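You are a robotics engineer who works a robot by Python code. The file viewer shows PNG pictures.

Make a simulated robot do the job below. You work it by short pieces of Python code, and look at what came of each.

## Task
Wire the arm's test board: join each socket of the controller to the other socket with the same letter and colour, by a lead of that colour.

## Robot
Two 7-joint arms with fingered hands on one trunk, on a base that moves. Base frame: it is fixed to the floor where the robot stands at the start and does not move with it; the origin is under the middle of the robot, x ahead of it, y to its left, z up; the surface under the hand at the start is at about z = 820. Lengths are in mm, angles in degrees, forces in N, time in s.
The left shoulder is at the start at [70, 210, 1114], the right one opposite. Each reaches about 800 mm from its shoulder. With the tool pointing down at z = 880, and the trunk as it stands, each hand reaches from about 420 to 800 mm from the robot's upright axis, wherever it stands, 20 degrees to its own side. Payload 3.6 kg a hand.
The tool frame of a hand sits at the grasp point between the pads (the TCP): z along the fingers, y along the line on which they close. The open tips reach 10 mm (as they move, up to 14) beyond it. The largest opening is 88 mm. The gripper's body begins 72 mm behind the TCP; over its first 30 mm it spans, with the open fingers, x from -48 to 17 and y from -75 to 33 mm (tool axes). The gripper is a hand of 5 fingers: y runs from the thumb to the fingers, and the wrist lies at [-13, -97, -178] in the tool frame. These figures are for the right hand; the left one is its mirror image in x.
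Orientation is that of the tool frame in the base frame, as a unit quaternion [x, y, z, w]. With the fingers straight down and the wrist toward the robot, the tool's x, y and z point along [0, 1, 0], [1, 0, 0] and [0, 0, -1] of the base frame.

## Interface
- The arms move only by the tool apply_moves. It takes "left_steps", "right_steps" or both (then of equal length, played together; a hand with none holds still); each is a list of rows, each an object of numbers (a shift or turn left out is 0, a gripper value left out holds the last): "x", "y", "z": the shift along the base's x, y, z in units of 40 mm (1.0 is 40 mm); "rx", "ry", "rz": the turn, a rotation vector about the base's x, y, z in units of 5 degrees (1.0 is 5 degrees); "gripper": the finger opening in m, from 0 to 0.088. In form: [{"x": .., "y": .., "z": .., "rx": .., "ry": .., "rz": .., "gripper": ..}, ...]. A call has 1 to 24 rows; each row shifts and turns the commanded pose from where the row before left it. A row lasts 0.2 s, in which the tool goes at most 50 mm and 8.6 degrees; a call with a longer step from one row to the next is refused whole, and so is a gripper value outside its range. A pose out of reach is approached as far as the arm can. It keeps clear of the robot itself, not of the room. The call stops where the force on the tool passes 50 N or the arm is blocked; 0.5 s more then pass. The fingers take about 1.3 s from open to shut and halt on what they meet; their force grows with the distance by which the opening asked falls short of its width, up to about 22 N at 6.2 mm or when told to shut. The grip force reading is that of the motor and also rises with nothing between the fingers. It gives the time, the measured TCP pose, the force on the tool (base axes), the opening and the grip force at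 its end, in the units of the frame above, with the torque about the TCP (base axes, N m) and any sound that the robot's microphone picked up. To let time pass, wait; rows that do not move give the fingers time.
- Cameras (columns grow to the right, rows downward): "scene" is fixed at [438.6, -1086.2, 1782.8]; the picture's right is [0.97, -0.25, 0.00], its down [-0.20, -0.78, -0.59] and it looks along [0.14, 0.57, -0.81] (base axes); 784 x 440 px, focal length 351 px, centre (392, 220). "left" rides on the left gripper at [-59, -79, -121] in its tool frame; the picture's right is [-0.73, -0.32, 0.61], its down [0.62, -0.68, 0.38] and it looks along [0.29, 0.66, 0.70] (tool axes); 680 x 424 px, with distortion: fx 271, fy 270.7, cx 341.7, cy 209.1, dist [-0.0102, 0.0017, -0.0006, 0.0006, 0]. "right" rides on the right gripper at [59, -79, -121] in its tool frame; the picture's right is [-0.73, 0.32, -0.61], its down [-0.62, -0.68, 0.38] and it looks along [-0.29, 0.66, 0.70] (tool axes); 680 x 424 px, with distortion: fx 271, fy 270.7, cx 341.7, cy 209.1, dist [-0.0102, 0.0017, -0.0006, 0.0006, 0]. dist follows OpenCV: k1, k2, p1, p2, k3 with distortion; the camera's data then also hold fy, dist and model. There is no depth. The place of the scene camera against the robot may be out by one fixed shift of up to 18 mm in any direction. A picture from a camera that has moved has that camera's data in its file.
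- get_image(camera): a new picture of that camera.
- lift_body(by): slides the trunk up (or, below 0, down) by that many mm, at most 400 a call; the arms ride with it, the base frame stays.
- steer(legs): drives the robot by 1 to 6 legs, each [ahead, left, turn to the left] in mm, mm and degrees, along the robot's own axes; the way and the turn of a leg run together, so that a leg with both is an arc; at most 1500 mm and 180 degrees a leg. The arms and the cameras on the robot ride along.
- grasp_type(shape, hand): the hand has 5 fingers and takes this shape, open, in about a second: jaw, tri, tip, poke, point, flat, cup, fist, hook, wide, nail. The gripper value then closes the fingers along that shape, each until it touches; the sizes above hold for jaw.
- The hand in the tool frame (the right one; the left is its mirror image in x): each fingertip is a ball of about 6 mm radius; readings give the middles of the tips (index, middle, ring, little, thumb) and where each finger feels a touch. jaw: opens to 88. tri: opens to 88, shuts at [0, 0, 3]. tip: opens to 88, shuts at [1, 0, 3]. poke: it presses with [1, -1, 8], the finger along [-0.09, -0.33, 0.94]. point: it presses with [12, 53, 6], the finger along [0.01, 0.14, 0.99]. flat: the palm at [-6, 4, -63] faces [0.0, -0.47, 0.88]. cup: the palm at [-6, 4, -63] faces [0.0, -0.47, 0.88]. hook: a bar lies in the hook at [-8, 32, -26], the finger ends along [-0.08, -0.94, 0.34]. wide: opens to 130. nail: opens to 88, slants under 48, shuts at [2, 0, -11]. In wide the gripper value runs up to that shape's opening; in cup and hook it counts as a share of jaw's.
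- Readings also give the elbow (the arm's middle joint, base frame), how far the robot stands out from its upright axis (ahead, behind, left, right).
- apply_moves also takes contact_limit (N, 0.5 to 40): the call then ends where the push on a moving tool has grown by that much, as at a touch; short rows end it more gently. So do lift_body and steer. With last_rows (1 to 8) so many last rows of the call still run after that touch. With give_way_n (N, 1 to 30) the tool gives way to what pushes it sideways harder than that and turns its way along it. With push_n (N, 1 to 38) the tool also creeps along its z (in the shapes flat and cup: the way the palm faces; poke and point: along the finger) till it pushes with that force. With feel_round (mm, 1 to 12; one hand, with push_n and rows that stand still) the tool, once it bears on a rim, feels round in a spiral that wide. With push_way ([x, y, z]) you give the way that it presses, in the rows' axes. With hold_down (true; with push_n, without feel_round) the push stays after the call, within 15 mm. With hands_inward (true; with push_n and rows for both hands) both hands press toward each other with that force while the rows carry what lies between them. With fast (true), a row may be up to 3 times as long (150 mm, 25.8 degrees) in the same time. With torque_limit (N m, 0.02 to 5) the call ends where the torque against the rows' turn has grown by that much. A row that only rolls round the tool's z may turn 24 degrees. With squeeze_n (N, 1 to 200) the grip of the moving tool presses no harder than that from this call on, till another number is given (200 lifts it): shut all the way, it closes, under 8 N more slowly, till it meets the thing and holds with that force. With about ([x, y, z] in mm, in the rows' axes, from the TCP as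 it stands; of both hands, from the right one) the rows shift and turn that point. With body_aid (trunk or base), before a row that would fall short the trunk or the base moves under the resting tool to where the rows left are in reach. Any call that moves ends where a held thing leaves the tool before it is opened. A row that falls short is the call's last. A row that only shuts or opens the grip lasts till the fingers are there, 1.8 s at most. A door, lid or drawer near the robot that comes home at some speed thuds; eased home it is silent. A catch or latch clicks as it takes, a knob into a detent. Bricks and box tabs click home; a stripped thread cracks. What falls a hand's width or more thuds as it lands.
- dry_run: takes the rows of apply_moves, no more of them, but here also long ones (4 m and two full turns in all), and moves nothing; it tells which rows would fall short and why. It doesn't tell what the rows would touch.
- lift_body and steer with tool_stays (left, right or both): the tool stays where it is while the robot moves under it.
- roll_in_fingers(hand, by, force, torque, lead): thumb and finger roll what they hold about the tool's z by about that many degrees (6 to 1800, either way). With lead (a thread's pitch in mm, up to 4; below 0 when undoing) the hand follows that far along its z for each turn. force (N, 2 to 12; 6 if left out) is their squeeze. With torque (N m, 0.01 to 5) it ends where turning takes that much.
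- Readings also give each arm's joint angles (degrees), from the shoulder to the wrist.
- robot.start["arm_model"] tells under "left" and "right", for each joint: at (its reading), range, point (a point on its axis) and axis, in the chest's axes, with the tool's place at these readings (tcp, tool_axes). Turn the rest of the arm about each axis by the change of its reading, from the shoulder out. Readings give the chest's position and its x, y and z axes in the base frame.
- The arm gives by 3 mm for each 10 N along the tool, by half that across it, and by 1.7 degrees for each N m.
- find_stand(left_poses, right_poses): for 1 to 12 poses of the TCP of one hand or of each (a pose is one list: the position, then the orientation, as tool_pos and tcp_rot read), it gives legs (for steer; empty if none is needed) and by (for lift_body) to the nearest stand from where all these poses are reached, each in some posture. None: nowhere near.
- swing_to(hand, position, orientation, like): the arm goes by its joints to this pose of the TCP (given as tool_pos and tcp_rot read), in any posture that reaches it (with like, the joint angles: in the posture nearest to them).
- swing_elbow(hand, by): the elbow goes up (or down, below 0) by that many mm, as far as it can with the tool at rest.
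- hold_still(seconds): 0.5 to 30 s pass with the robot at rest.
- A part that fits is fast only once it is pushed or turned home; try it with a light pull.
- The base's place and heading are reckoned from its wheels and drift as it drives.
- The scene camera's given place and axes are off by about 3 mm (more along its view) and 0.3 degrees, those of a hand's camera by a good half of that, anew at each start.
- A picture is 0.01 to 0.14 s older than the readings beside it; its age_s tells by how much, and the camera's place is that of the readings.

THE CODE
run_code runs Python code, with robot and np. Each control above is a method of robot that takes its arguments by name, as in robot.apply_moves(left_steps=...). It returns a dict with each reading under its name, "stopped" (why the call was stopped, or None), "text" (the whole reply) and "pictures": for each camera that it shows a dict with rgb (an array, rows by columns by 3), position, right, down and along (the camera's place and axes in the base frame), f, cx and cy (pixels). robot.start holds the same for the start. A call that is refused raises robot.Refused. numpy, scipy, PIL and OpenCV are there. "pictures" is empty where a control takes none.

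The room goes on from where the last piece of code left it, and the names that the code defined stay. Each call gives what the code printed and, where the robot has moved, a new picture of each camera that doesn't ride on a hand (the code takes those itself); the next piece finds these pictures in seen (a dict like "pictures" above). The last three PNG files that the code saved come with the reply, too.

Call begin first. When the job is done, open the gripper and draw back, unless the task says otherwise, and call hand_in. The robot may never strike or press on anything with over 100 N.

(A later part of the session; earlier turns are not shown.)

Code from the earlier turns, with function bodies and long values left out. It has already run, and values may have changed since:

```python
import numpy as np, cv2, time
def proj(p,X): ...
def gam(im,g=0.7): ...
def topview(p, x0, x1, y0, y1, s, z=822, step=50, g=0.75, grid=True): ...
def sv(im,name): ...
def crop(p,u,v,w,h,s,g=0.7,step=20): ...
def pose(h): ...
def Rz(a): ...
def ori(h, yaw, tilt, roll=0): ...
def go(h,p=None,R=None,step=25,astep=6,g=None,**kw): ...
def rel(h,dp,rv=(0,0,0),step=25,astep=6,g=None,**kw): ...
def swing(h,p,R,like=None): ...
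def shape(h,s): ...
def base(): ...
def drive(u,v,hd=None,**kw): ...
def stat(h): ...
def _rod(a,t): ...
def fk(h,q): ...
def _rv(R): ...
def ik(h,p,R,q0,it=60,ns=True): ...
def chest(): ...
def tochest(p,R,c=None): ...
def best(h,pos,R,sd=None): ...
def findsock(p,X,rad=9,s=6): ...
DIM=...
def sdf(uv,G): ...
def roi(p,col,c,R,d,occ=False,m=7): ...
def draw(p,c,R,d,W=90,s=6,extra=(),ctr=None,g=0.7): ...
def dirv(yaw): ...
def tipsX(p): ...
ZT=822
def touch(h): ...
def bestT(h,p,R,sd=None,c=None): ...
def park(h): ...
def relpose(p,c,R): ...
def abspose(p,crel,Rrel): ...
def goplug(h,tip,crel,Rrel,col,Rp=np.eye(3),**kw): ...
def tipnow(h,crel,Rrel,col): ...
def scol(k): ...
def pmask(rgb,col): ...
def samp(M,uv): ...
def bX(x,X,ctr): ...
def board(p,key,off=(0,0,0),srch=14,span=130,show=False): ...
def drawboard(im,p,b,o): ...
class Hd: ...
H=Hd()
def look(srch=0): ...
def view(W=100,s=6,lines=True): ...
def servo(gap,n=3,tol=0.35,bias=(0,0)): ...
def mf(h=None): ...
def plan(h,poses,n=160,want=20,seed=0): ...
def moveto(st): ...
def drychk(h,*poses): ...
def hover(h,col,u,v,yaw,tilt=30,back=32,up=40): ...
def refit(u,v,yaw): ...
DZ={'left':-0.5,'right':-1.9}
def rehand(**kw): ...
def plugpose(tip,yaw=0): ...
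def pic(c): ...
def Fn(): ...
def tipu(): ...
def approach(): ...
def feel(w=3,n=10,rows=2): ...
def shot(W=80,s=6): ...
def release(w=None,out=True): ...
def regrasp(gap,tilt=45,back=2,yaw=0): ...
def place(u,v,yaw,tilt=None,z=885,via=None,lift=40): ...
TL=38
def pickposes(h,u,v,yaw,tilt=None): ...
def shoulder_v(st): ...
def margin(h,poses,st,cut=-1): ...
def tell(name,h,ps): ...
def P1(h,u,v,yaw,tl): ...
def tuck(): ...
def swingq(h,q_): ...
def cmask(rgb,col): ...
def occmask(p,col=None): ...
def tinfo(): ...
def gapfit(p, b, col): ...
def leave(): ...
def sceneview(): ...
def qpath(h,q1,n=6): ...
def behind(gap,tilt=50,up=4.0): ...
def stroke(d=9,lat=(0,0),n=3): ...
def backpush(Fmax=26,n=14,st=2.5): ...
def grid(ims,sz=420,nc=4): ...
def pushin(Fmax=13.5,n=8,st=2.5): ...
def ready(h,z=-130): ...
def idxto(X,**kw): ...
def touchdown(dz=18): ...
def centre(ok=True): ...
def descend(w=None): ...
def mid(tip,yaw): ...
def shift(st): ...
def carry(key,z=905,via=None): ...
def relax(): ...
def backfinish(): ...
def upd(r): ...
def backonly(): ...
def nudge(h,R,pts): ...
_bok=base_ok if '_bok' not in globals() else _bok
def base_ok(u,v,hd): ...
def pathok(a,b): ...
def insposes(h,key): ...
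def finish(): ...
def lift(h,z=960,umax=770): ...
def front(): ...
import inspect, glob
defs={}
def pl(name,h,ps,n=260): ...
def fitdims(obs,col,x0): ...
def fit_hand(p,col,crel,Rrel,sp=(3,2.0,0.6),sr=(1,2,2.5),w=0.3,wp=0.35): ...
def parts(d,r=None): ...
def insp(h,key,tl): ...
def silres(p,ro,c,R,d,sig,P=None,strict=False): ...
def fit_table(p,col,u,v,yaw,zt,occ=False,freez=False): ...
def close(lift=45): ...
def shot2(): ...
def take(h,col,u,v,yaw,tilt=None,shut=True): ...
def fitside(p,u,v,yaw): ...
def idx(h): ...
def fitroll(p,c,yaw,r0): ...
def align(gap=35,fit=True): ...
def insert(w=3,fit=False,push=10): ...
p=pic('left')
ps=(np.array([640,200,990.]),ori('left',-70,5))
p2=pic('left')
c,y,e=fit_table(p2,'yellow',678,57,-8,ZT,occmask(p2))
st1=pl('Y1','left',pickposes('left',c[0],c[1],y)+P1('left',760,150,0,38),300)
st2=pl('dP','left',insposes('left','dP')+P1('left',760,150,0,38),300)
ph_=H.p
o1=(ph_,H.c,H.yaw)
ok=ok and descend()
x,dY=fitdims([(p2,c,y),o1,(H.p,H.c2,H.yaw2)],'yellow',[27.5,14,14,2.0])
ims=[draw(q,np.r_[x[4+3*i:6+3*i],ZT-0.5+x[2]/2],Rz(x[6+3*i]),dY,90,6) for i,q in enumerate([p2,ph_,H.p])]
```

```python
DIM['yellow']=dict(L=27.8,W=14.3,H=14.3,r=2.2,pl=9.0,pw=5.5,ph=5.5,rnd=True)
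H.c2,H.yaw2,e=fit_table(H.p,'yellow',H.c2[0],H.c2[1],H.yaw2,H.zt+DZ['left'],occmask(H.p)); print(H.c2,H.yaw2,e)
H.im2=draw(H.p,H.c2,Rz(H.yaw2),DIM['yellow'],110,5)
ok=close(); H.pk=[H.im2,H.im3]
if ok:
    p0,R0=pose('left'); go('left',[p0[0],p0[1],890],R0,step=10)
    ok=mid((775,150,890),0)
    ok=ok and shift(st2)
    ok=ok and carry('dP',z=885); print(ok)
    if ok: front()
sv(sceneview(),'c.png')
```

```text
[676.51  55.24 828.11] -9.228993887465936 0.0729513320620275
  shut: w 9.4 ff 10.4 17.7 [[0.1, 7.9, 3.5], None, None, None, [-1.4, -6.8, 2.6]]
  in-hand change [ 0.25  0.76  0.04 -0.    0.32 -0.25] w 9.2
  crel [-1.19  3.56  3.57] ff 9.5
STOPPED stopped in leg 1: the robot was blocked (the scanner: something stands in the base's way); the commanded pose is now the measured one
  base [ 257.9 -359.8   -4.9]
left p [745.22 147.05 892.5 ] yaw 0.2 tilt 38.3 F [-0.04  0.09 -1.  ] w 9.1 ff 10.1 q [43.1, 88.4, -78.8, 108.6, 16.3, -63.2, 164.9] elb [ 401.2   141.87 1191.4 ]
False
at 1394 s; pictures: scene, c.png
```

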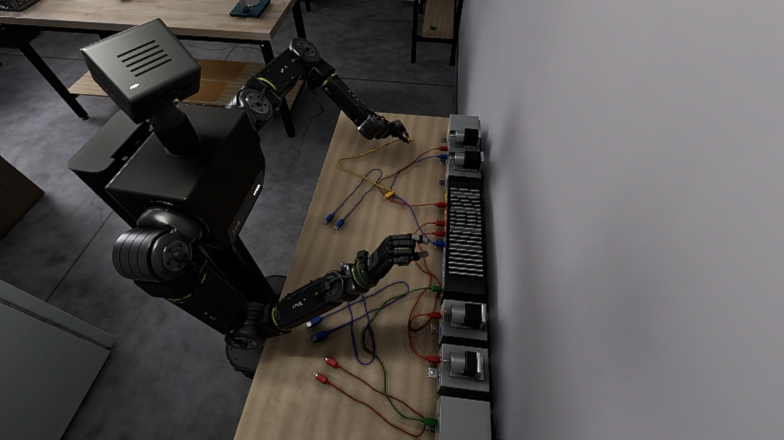

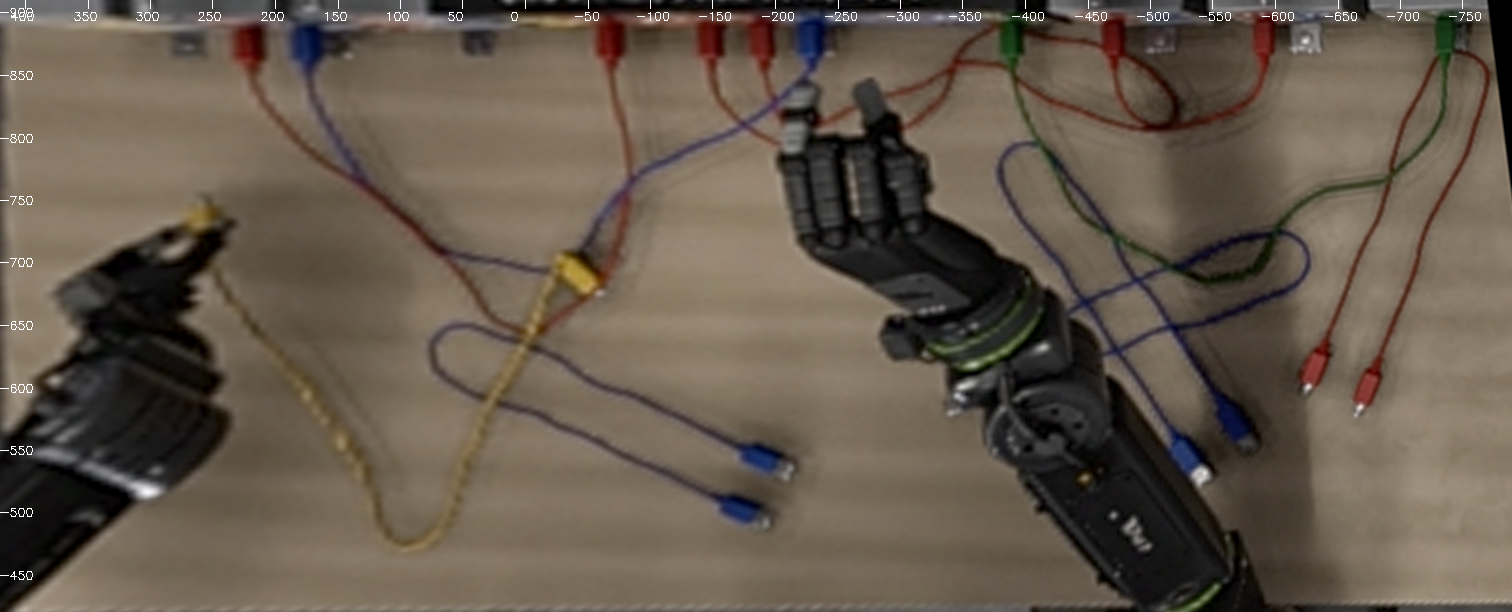

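```python
def base_ok(u,v,hd): return u<=248 and _bok(u-H.off[0],v-H.off[1],hd)
print(margin('left',insposes('left','dP'),np.array(base()))[0])
for st in[(245,-320,-5),(245,-300,-5),(245,-330,0),(240,-280,-5),(240,-260,-8)]:
    print(st,'%.0f %.0f'%(margin('left',insposes('left','dP'),np.array(st,float))[0],margin('left',[pose('left')],np.array(st,float))[0]))
```

```text
24.51873566890193
(245, -320, -5) 28 9
(245, -300, -5) 24 5
(245, -330, 0) 21 8
(240, -280, -5) 21 1
(240, -260, -8) 19 0
at 1394 s; pictures: none, as the robot has not moved
```

```python
ok=carry('dP',z=885); print(ok)
if ok: front()
sv(sceneview(),'c.png')
```

```text
left p [812.27 244.54 873.4 ] yaw 0.7 tilt 38.1 F [ 0.65  0.26 -0.3 ] w 9.2 ff 9.9 q [44.9, 78.2, -75.0, 76.3, 24.3, -44.4, 148.8] elb [ 441.57  127.08 1159.  ]
  look: tip-socket [-65.22   7.7   11.12] ang [-0.34 -0.01  0.94] S [902.89 238.13 860.65] n 42 rms 0.23
True
  in-hand change [-0.03 -0.04 -0.02  0.1  -2.33  1.44] w 9.2
  look: tip-socket [-65.27   8.24  12.01] ang [-0.26 -2.34  2.38] S [902.88 238.13 860.67] n 42 rms 0.23
at 1401 s; pictures: scene, b.png, c.png
```

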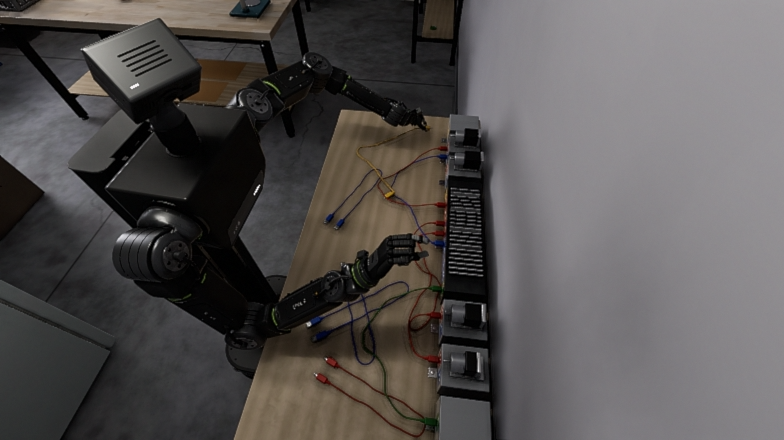

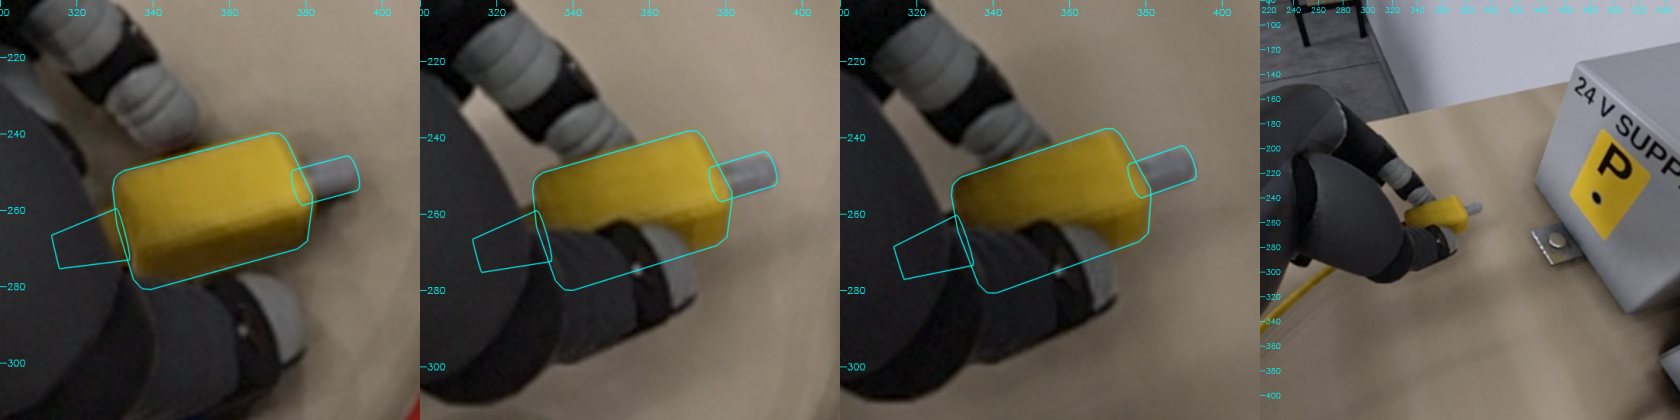

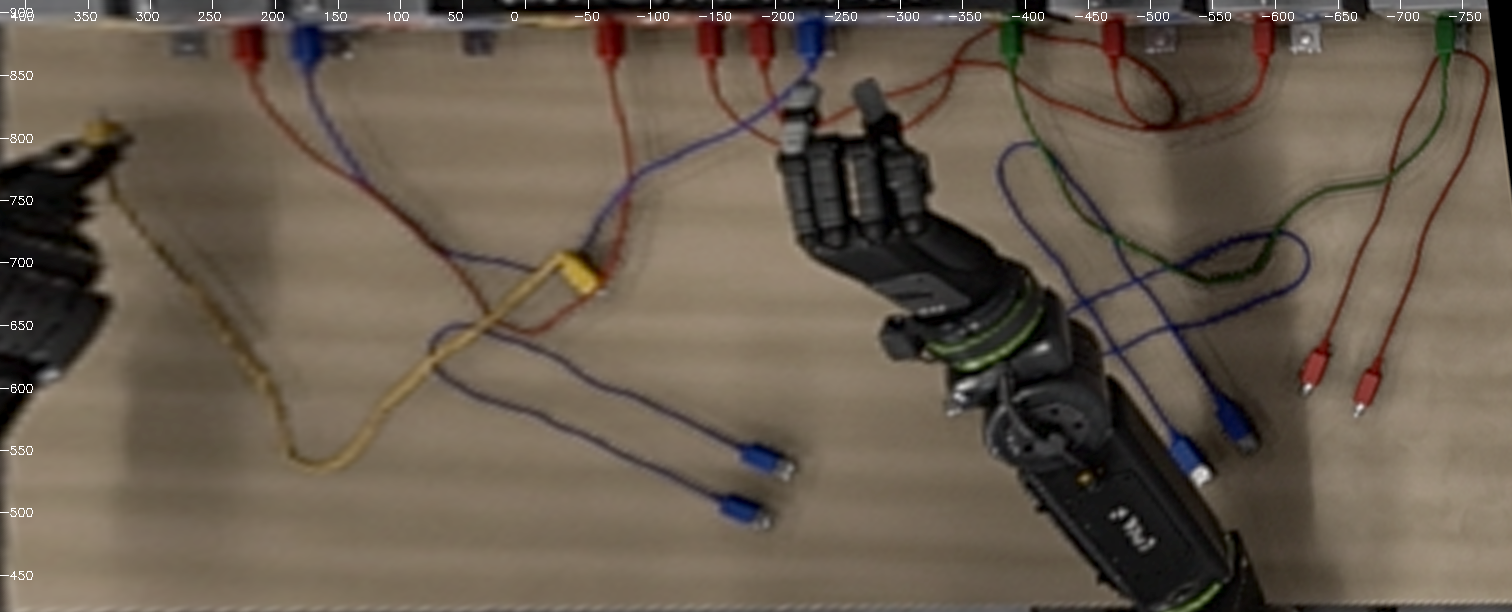

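```python
pa=H.p; Sa=H.b['S'].copy()
def holepx(p,S,W=9):
    uv=proj(p,S); g=p['rgb'].astype(float).mean(2); i,j=np.round(uv).astype(int); sub=g[j-W:j+W+1,i-W:i+W+1]
    w=np.clip(np.median(sub)*0.55-sub,0,None); J,I=np.mgrid[j-W:j+W+1,i-W:i+W+1]; return np.array([(w*I).sum(),(w*J).sum()])/w.sum(),uv
print(holepx(pa,Sa))
align(42,False); pb=H.p; print(holepx(pb,H.b['S']))
ims=[]
for q,S in((pa,Sa),(pb,H.b['S'])):
    uv=proj(q,S); im=crop(q,uv[0],uv[1],100,100,6,g=0.7)[0]; ims.append(im)
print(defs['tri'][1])
sv(grid(ims+[H.im3],550),'a.png')
```

```text
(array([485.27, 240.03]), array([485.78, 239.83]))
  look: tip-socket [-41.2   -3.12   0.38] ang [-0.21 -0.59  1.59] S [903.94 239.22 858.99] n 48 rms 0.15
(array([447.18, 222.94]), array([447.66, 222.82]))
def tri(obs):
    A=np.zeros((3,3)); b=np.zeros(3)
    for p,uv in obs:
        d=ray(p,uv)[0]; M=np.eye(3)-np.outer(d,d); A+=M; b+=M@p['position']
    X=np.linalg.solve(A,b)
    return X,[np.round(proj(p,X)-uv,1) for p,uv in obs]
at 1403 s; pictures: scene, a.png
```

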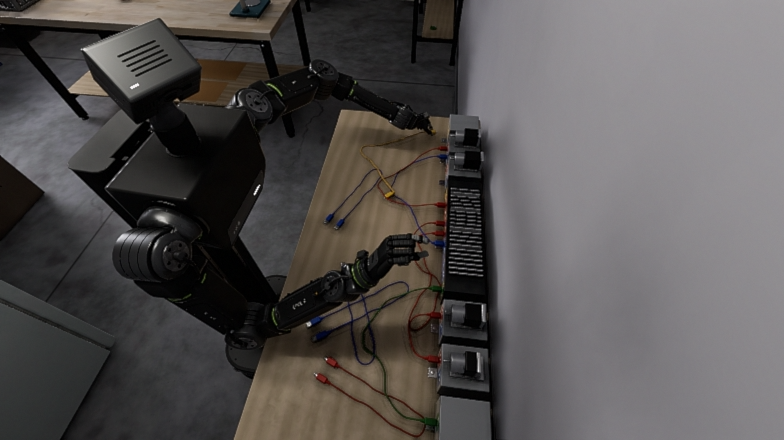

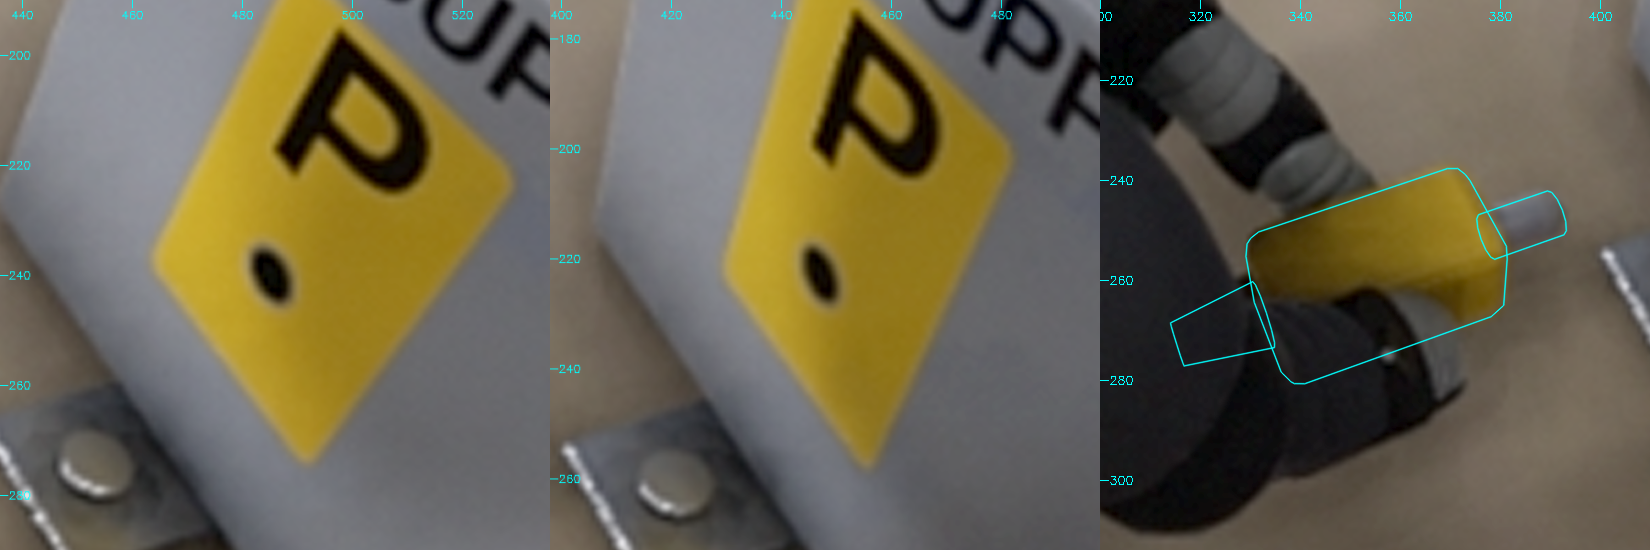

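```python
H.off[2]=-0.5; look(); insert(w=4,push=9)
```

```text
look: tip-socket [-41.27  -3.16   0.38] ang [-0.28 -0.46  1.48] S [904.   239.26 858.99] n 46 rms 0.15
  look: tip-socket [-30.42  -0.94  -2.43] ang [-0.16 -0.51  1.6 ] S [903.92 239.25 861.75] n 48 rms 0.14
  approach: S [array([903.92, 239.25, 861.75])] to go [13.62  0.45  0.56]
  touch True tip-S [0.09 0.74 1.74] F [-1.95 -0.48 -0.42] ff 17.9 None
  feel: 17.5s None went [array([2.3 , 0.15, 2.9 ])] tip-S [2.36 0.27 4.03] F [-2.87  0.77 -6.82] ff 22.4 None
at 1426 s; pictures: scene, a.png
```

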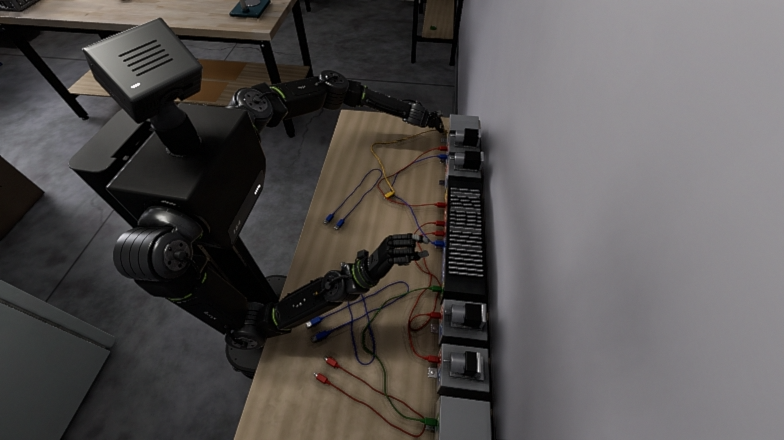

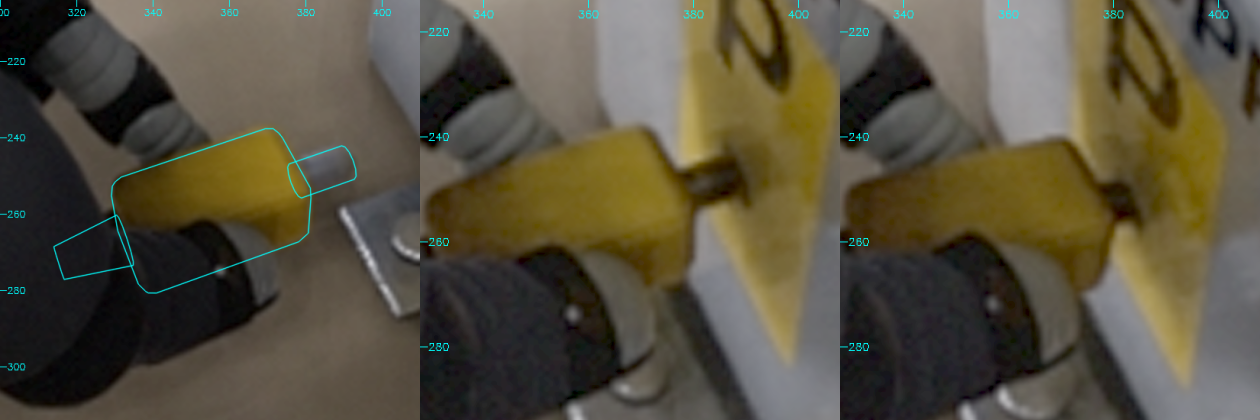

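```python
H.ims=[]; relax(); print(tipu()-H.S,Fn()-H.F0); H.ims.append(shot()); finish(); sv(grid(H.ims),'a.png')
```

```text
[ 3.03 -0.13  1.65] [-4.36 -0.36 -0.72]
    [3.2 0.2 2.4] F [-7.3 -1.7 -0.3] skew -0.1  
    [3.2 0.3 2.7] F [-10.9  -2.1   0.2] skew 1.5  
    [4.9 1.6 2.5] F [-13.8  -2.2  -1.6] skew 1.4  
  eased F [-1.85  0.09 -0.32] tip-S [ 2.5  -0.93  0.35]
  released: gap 5.5
  tips [-0.5  8.6  2.8] [-0.1 -8.8  1.6] 0.1 tilt 50
  behind: off by [0.85 0.35 0.38] n 43
    [ 0.9  0.1 -2. ] F [0.6 0.  0.6] skew 2.7  
    [ 3.6  0.6 -0.4] F [-2.9 -0.9  0.2] skew 2.1  
    [3.8 1.5 2.3] F [-6.7  0.6  0.2] skew 1.2  
    [4.5 2.1 1.4] F [-10.2   0.1   0.4] skew 2.9  
    [6.3 3.  2.5] F [-11.9   0.7   0.2] skew 2.5  
    [8.6 2.5 1.2] F [-11.7   1.1  -0.3] skew 2.5  snap
    [9.1 2.3 0.2] F [-19.2  -0.2   0.5] skew 3.9  
  gap 1.0
  RESULT dP snap snap gap 1.0
at 1461 s; pictures: scene, a.png
```

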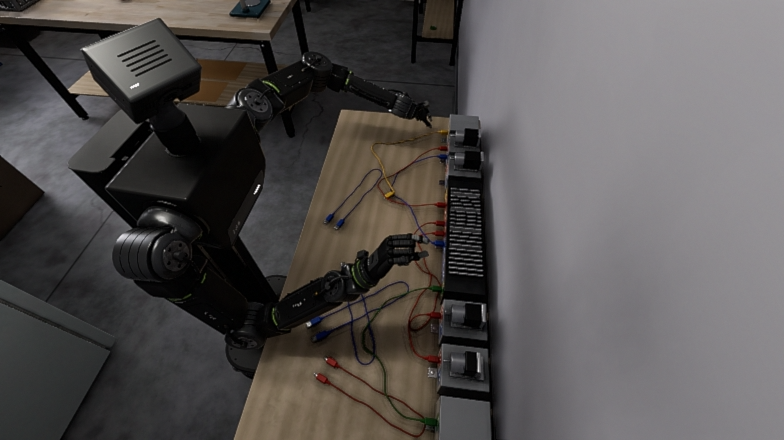

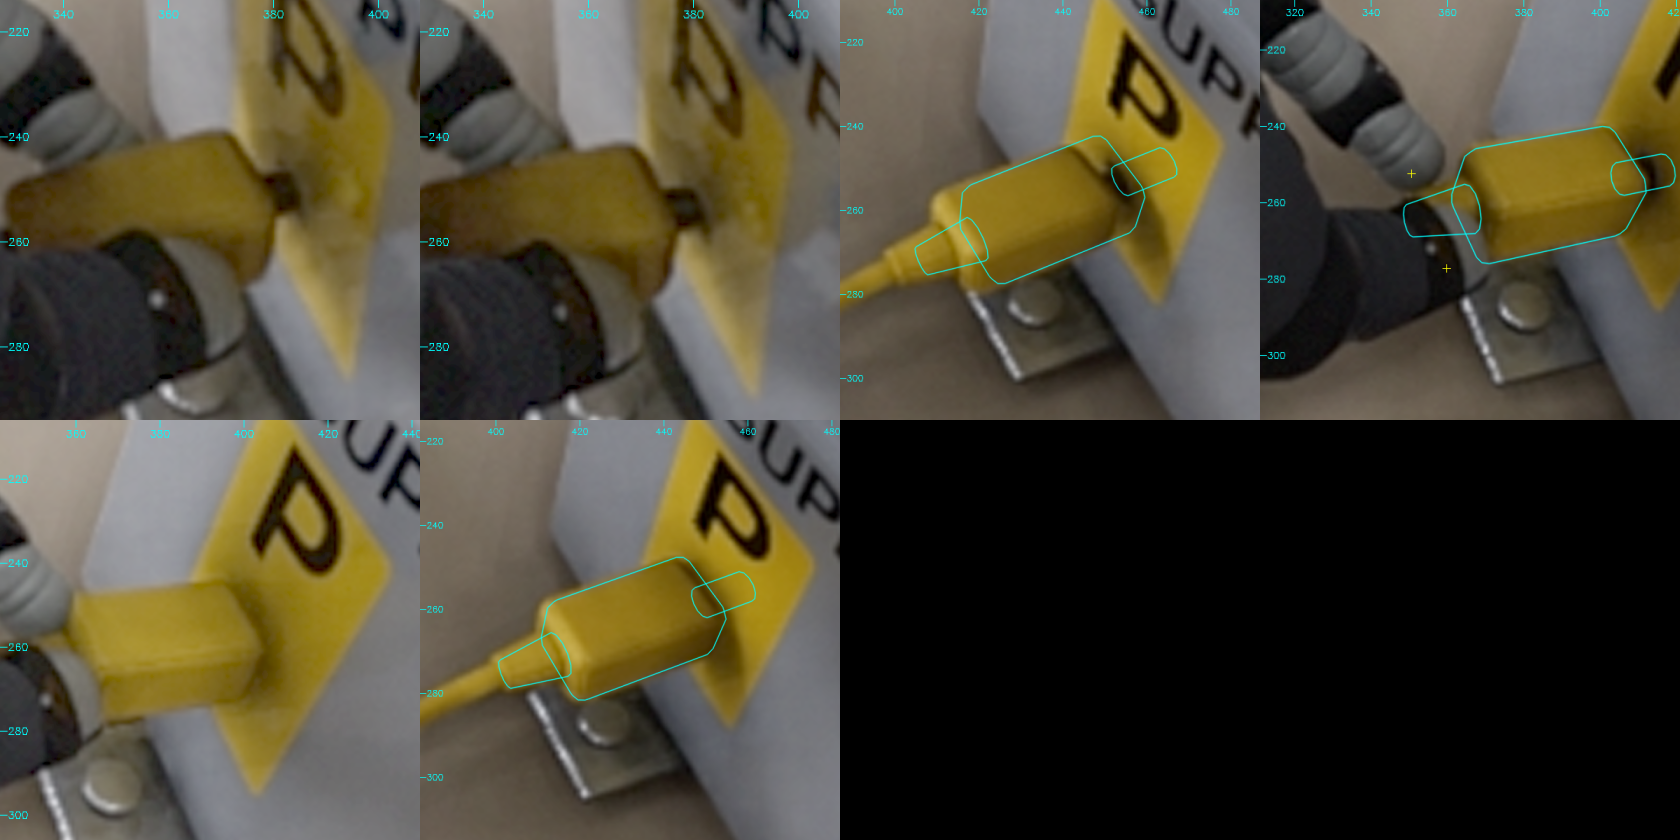

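```python
lift('left',950); print(H.off)
st=pl('Y2','left',pickposes('left',710,-80,-135),300)
st2=pl('cP','left',insposes('left','cP'),300)
moveto(st)
PS=[]
for ps in[(np.array([700,10,930.]),ori('left',-90,20)),(np.array([745,-40,900.]),ori('left',-130,30))]:
    if drychk('left',ps): go('left',*ps); stat('left'); PS.append(pic('left'))
sv(np.vstack([gam(q['rgb'],0.8) for q in PS]),'a.png'); sv(np.hstack([topview(q,630,790,-160,10,4.5,z=830) for q in PS]),'b.png'); sv(sceneview(),'c.png')
```

```text
[  4.81 -29.53  -1.42]
Y2 left [ 258. -360.   -5.] m 17 True
cP left [ 220. -584.   -5.] m 16 True
  base [ 253.1 -360.8   -5.2]
left p [700.87   8.63 929.7 ] yaw -90.1 tilt 20.1 F [-0.   -0.54 -0.1 ] w 26.3 ff 0.1 q [-11.4, 113.1, -33.3, 114.8, 47.0, 1.7, 78.7] elb [ 414.75  128.38 1313.5 ]
left p [744.41 -37.79 901.9 ] yaw -129.9 tilt 30.3 F [-0.39  0.17  0.2 ] w 26.3 ff 0.1 q [-63.1, 132.2, -1.9, 80.3, 32.5, 51.6, 87.7] elb [ 558.04   54.36 1280.7 ]
at 1473 s; pictures: scene, a.png, b.png, c.png
```

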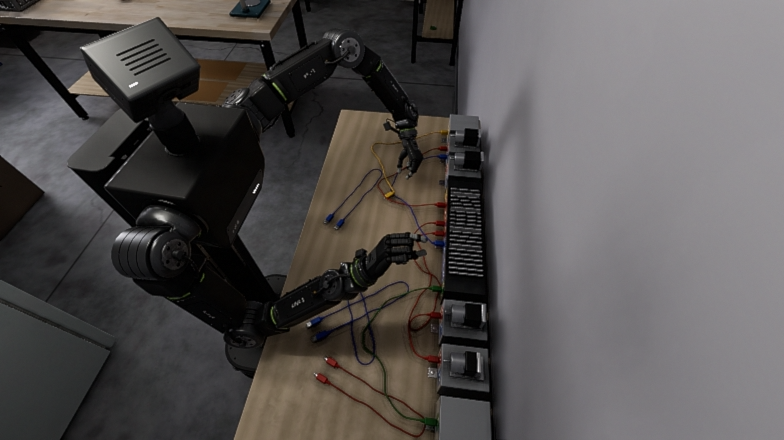

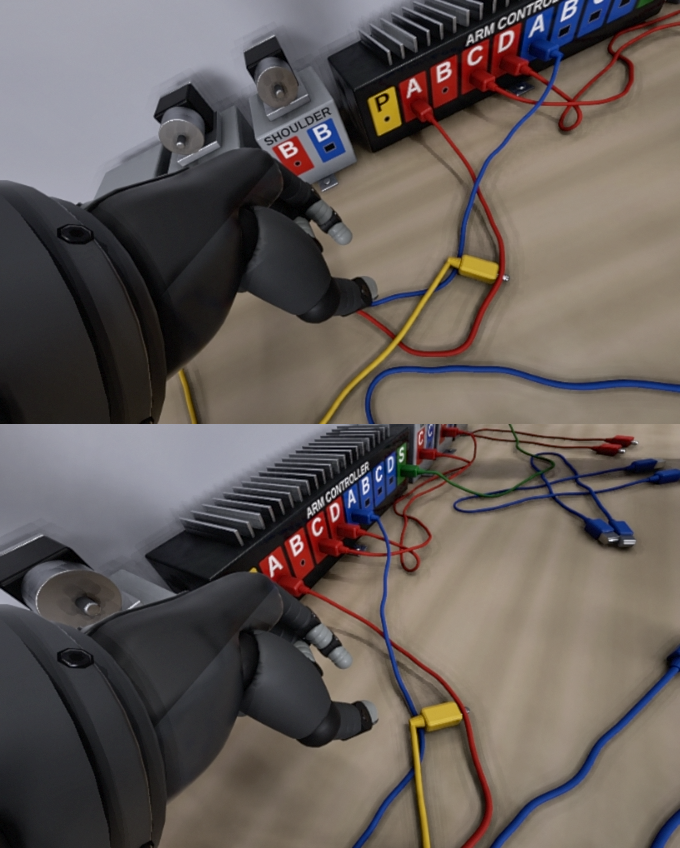

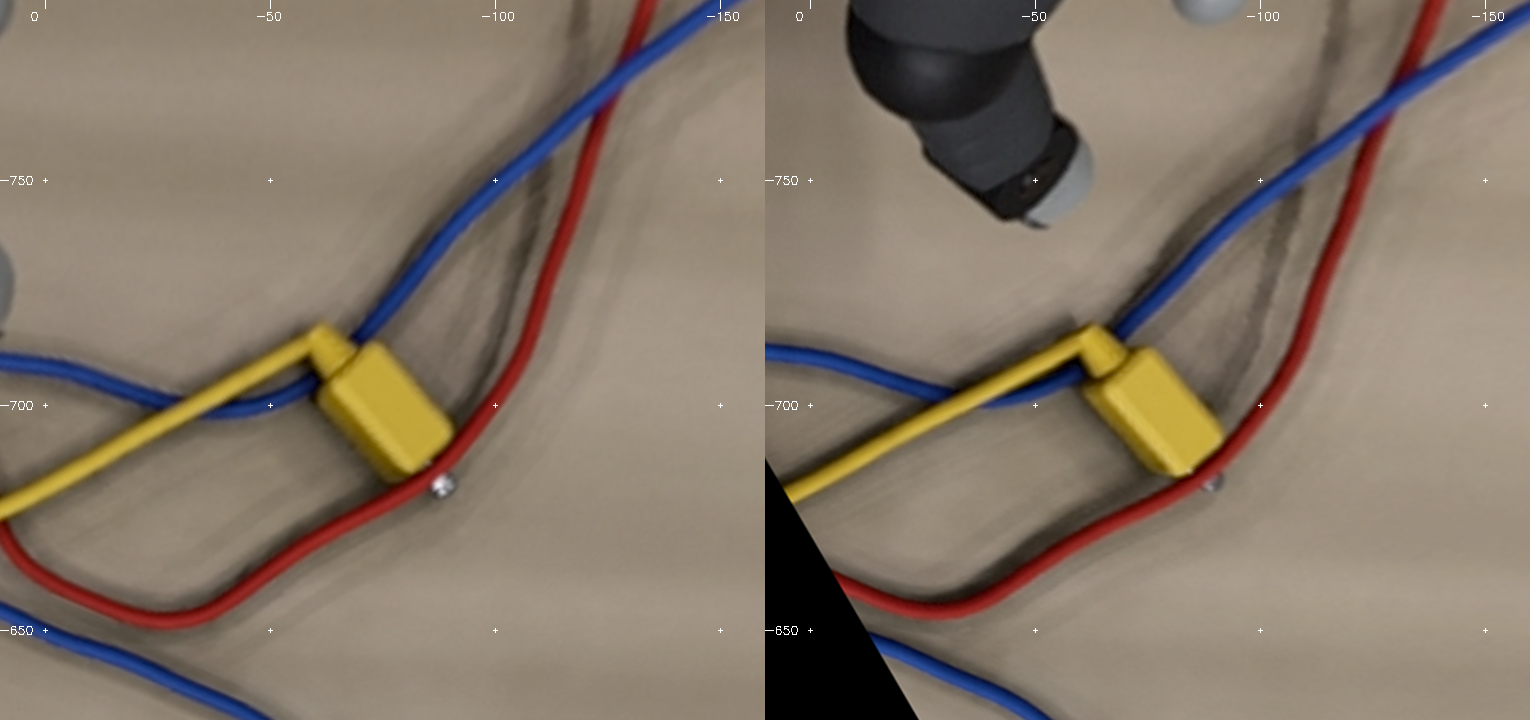

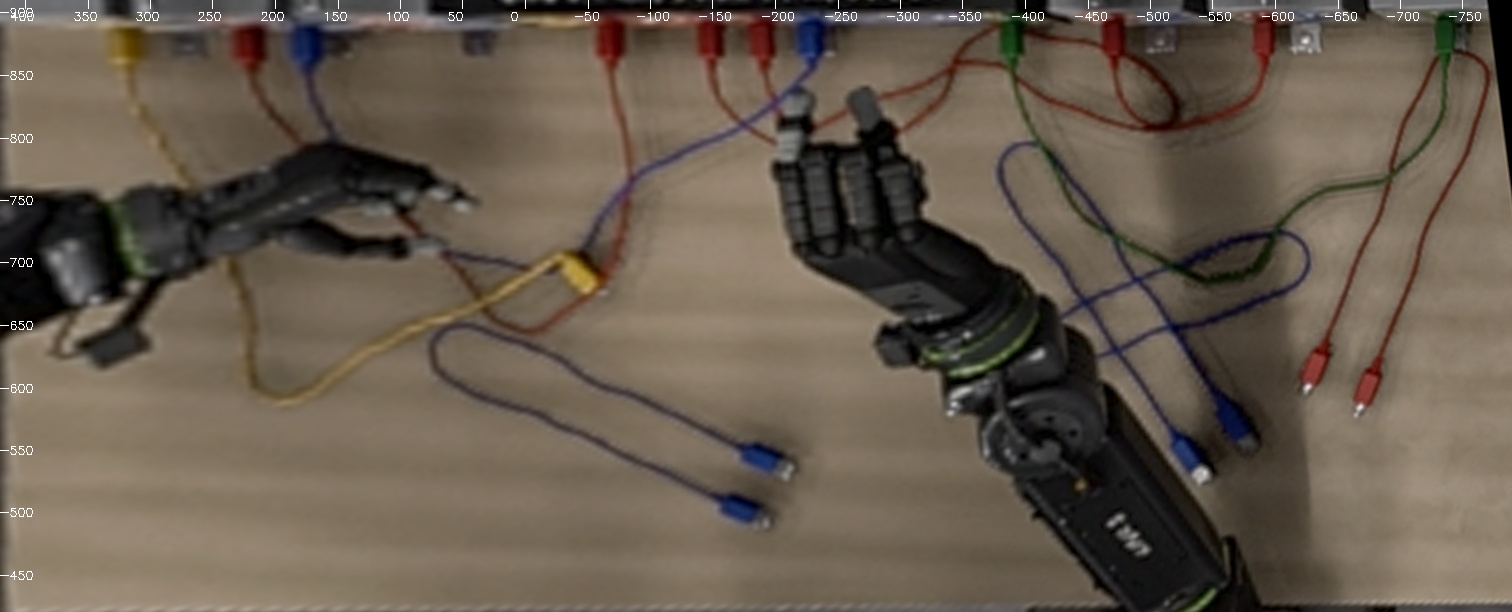

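```python
DIM['yellow']['nocab']=True
c,y,e=fit_table(PS[-1],'yellow',699,-76,-140,ZT,occmask(PS[-1])); print(c,y,e)
print(take('left','yellow',c[0],c[1],y,shut=False)); stat('left')
```

```text
[698.63 -76.34 829.15] -137.63053108028546 0.1525583488802252
  DRY: left hand would fall short: row 1, 2 (row 1: joint 1 at its end (1 is at the shoulder); short by 10.0 mm and 4.0 degrees; another posture of the arm reaches the last pose; with body_aid the robot looks for a place from which the rows are in reach)
False
left p [744.41 -37.79 901.9 ] yaw -129.9 tilt 30.3 F [-0.39  0.17  0.2 ] w 26.3 ff 0.1 q [-63.1, 132.2, -1.9, 80.3, 32.5, 51.6, 87.7] elb [ 558.04   54.36 1280.7 ]
at 1473 s; pictures: scene
```

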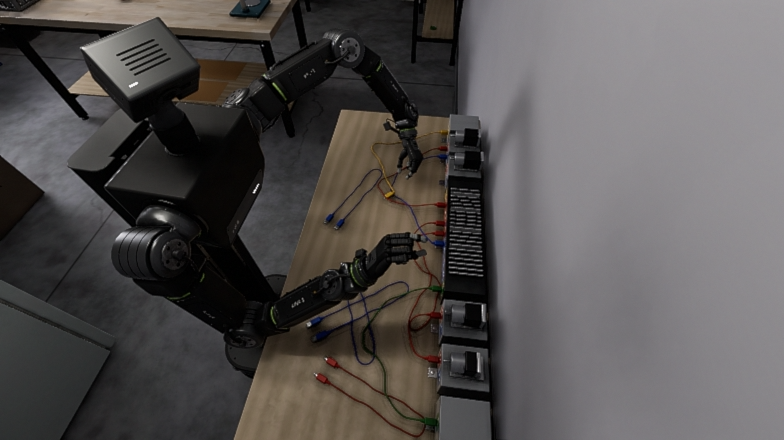

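```python
ps=pickposes('left',c[0],c[1],y)
for st in[base(),(200,-300,-5),(200,-200,-5),(150,-150,-10),(230,-250,-25),(200,-100,-30),(240,-450,-5)]:
    m,qs=margin('left',ps,np.array(st,float)); print(np.round(st),'%.0f'%m,None if qs is None else np.round(qs[-1]))
print([ (j['range']) for j in robot.start['arm_model']['left']['joints']] if 'joints' in robot.start['arm_model']['left'] else robot.start['arm_model']['left'].keys())
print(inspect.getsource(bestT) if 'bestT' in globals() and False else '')
```

```text
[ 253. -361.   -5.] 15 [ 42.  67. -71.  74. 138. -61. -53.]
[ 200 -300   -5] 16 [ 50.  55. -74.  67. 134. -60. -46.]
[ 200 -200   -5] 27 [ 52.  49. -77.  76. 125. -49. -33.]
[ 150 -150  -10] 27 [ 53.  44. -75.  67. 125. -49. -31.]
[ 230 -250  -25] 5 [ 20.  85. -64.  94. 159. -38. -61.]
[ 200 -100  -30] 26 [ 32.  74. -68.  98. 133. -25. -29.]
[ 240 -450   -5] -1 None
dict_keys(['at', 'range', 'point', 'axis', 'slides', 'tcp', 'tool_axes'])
at 1473 s; pictures: none, as the robot has not moved
```

```python
go('left',[700,0,1000],ori('left',-80,25)); stat('left')
moveto((200,-200,-5))
Rr=ori('left',-135,36); pp=np.array([720,-50,985.]); 
m,qs=margin('left',[(pp,Rr)]+ps,np.array(base())); print(m,np.round(qs))
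qp=qpath('left',qs[0],9); print(qp)
```

```text
left p [701.08  -1.49 998.2 ] yaw -80.1 tilt 24.4 F [-0.5  -0.09  0.1 ] w 26.3 ff 0.1 q [3.1, 121.2, -40.1, 123.2, 52.9, -1.9, 88.3] elb [ 379.87  111.6  1356.4 ]
  base [ 199.3 -202.5   -5.2]
25.94775944221697 [[ 71.  60. -80.  89. 125. -55. -15.]
 [ 58.  51. -79.  74. 129. -54. -33.]
 [ 52.  49. -78.  76. 127. -49. -33.]]
[[ 646.  156. 1000.  330.  273. 1358.  536.  223. 1156.]
 [ 662.  184.  988.  316.  291. 1320.  542.  239. 1142.]
 [ 673.  193.  968.  314.  303. 1279.  555.  246. 1124.]
 [ 683.  182.  946.  323.  308. 1240.  575.  243. 1107.]
 [ 694.  151.  930.  343.  306. 1205.  602.  231. 1093.]
 [ 705.  107.  925.  371.  298. 1178.  634.  209. 1086.]
 [ 715.   55.  933.  406.  283. 1161.  669.  178. 1088.]
 [ 721.    1.  955.  444.  263. 1156.  704.  141. 1100.]
 [ 723.  -51.  987.  482.  238. 1162.  736.   99. 1124.]]
at 1477 s; pictures: scene
```

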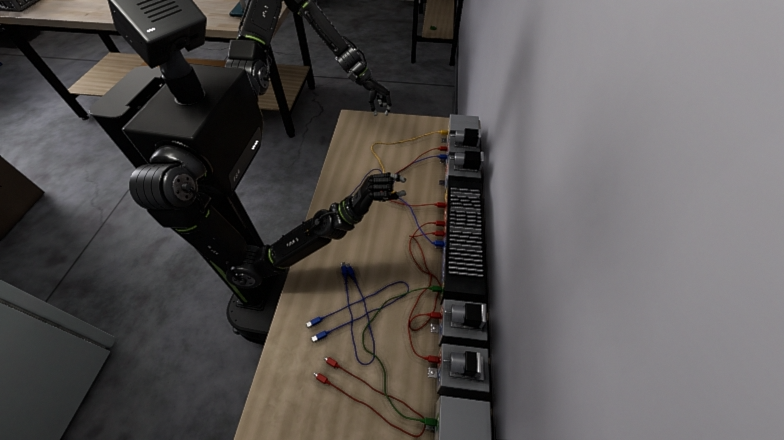

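```python
swing('left',pp,Rr,qs[0]); stat('left')
print(take('left','yellow',c[0],c[1],y,shut=False)); stat('left')
```

```text
left p [719.66 -50.82 985.6 ] yaw -135.2 tilt 36.1 F [-0.02  0.32 -0.2 ] w 26.3 ff 0.1 q [68.1, 61.3, -76.3, 91.2, 123.4, -55.4, -14.5] elb [ 475.56  238.25 1156.5 ]
  plug [697.76 -76.88 829.15] yaw -138.3 e 0.08
left p [722.33 -56.54 870.3 ] yaw -138.0 tilt 38.0 F [-0.37 -0.15  0.6 ] w 27.3 ff 0.1 q [56.3, 51.7, -76.3, 75.4, 127.5, -54.1, -32.0] elb [ 488.12  202.35 1102.3 ]
  down: touch True tips z 828.5 827.7 plug-pinch [1.97 2.14 0.15] dyaw -2.5 e 0.09
True
left p [698.72 -70.84 830.9 ] yaw -138.4 tilt 38.0 F [ 1.8  -0.48  1.  ] w 25.9 ff 0.0 q [50.8, 50.1, -76.0, 76.6, 126.0, -49.6, -34.0] elb [ 483.78  200.55 1081.  ]
at 1487 s; pictures: scene, a.png
```

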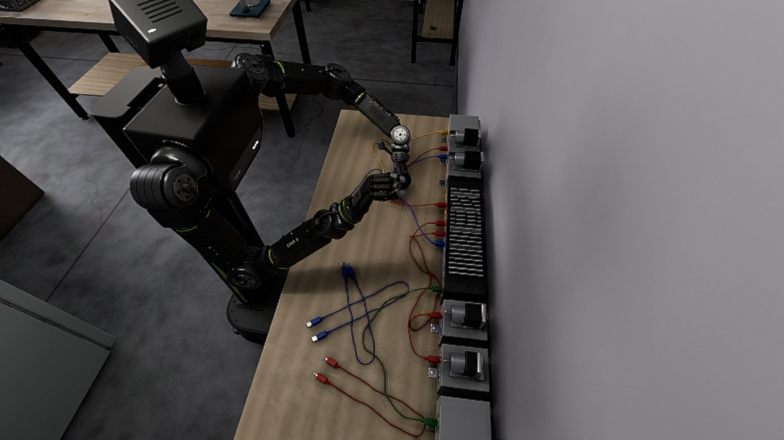

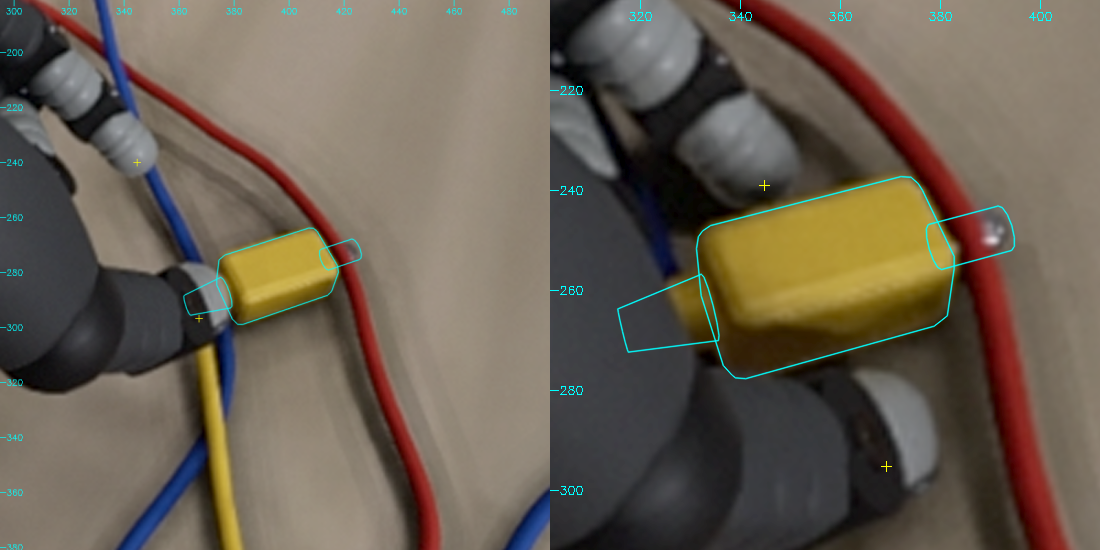

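```python
ok=close(lift=3)
if ok:
    ims=[H.im2,H.im3]
    rel('left',-16*dirv(H.yaw)+[0,0,4],step=4,contact_limit=5); ims.append(shot2())
    rel('left',(0,0,45),step=8,contact_limit=5); H.crel,H.Rrel=H.crel0,H.Rrel0; rehand(sr=(1,5,3)); ims.append(H.im3); H.pk=[H.im2,H.im3]; stat('left')
    sv(grid(ims,500),'a.png')
    print(drychk('left',plugpose((730,-80,890),-90),plugpose((770,-70,890),-45)))
    for st in[(200,-400,-5),(220,-584,-5),(220,-500,-5)]:
        print(st,[ '%.0f'%margin('left',[plugpose(*w)],np.array(st,float))[0] for w in(((730,-80,890),-90),((770,-70,890),-45),((800,-80,890),0))])
```

```text
shut: w 13.2 ff 10.1 16.8 [[0.0, 9.0, 3.1], None, None, None, [-1.2, -5.6, 1.8]]
  in-hand change [-0.96  2.57  0.14 -0.02  0.42  0.26] w 12.9
  crel [-1.03  5.37  4.46] ff 10.2
  in-hand change [-1.15  2.39  0.1   0.    1.24  0.15] w 13.2
left p [709.89 -62.06 879.  ] yaw -138.3 tilt 38.2 F [-0.87  0.3  -0.4 ] w 13.2 ff 9.9 q [54.9, 53.6, -73.9, 80.7, 124.6, -53.5, -28.3] elb [ 481.02  212.78 1103.  ]
True
(200, -400, -5) ['23', '35', '-1']
(220, -584, -5) ['15', '53', '16']
(220, -500, -5) ['10', '31', '1']
at 1494 s; pictures: scene, a.png
```

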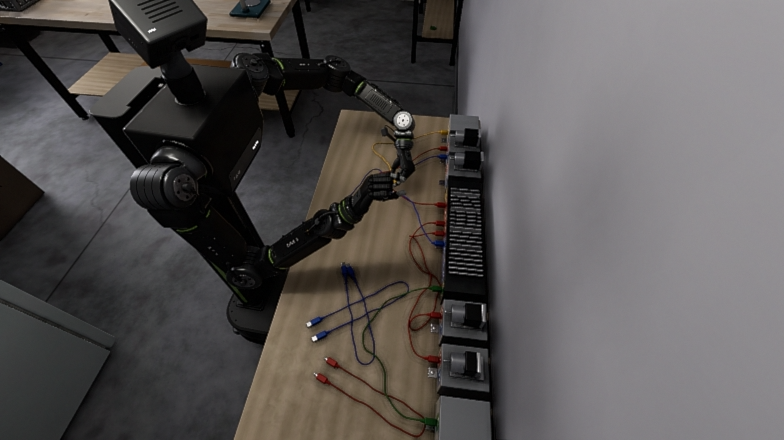

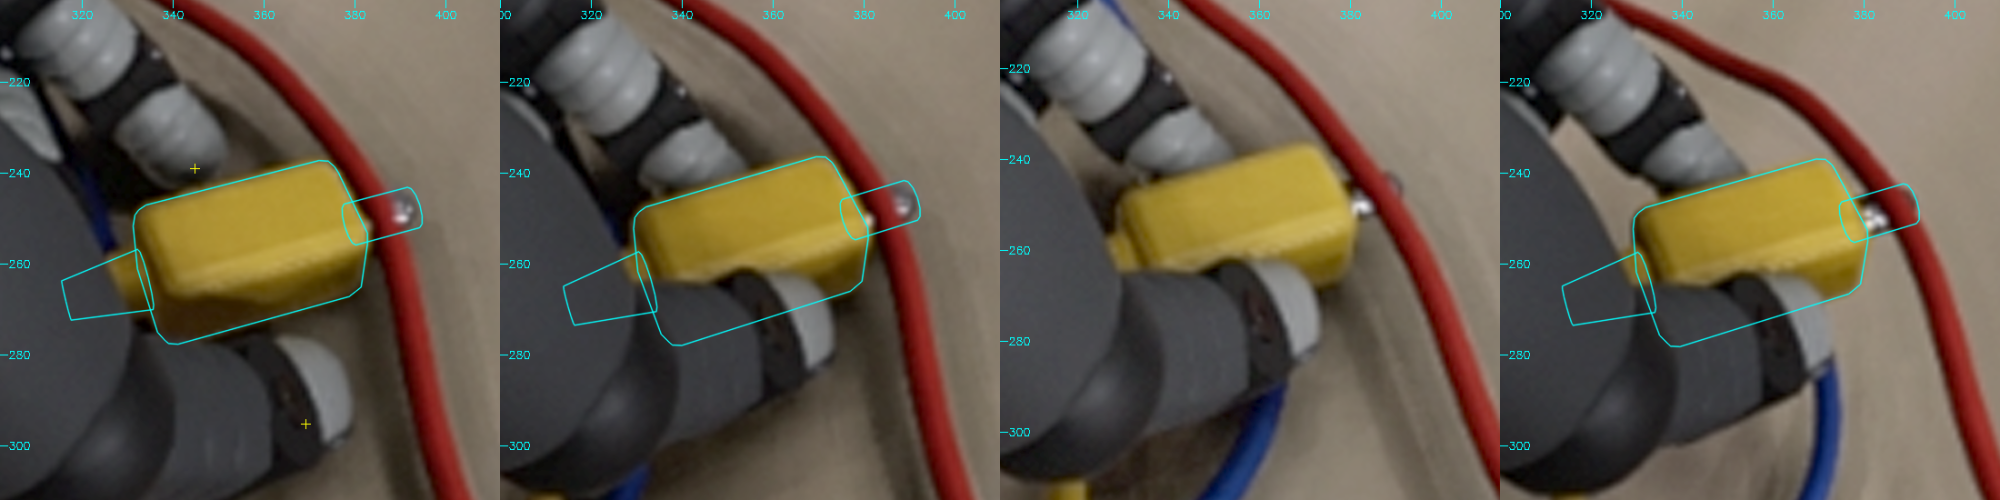

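```python
ims=[]
for i in range(2):
    rel('left',-16*dirv(H.yaw)+[0,0,-8],step=4,contact_limit=4); ims.append(crop(pic('left'),380,260,200,200,3,g=0.6)[0])
stat('left'); sv(grid(ims,600),'a.png')
```

```text
left p [734.4  -40.74 864.7 ] yaw -138.4 tilt 38.1 F [-0.75 -0.83  0.4 ] w 13.6 ff 10.1 q [54.4, 49.5, -72.0, 69.0, 126.7, -59.0, -35.1] elb [ 492.55  196.25 1092.7 ]
at 1497 s; pictures: scene, a.png
```

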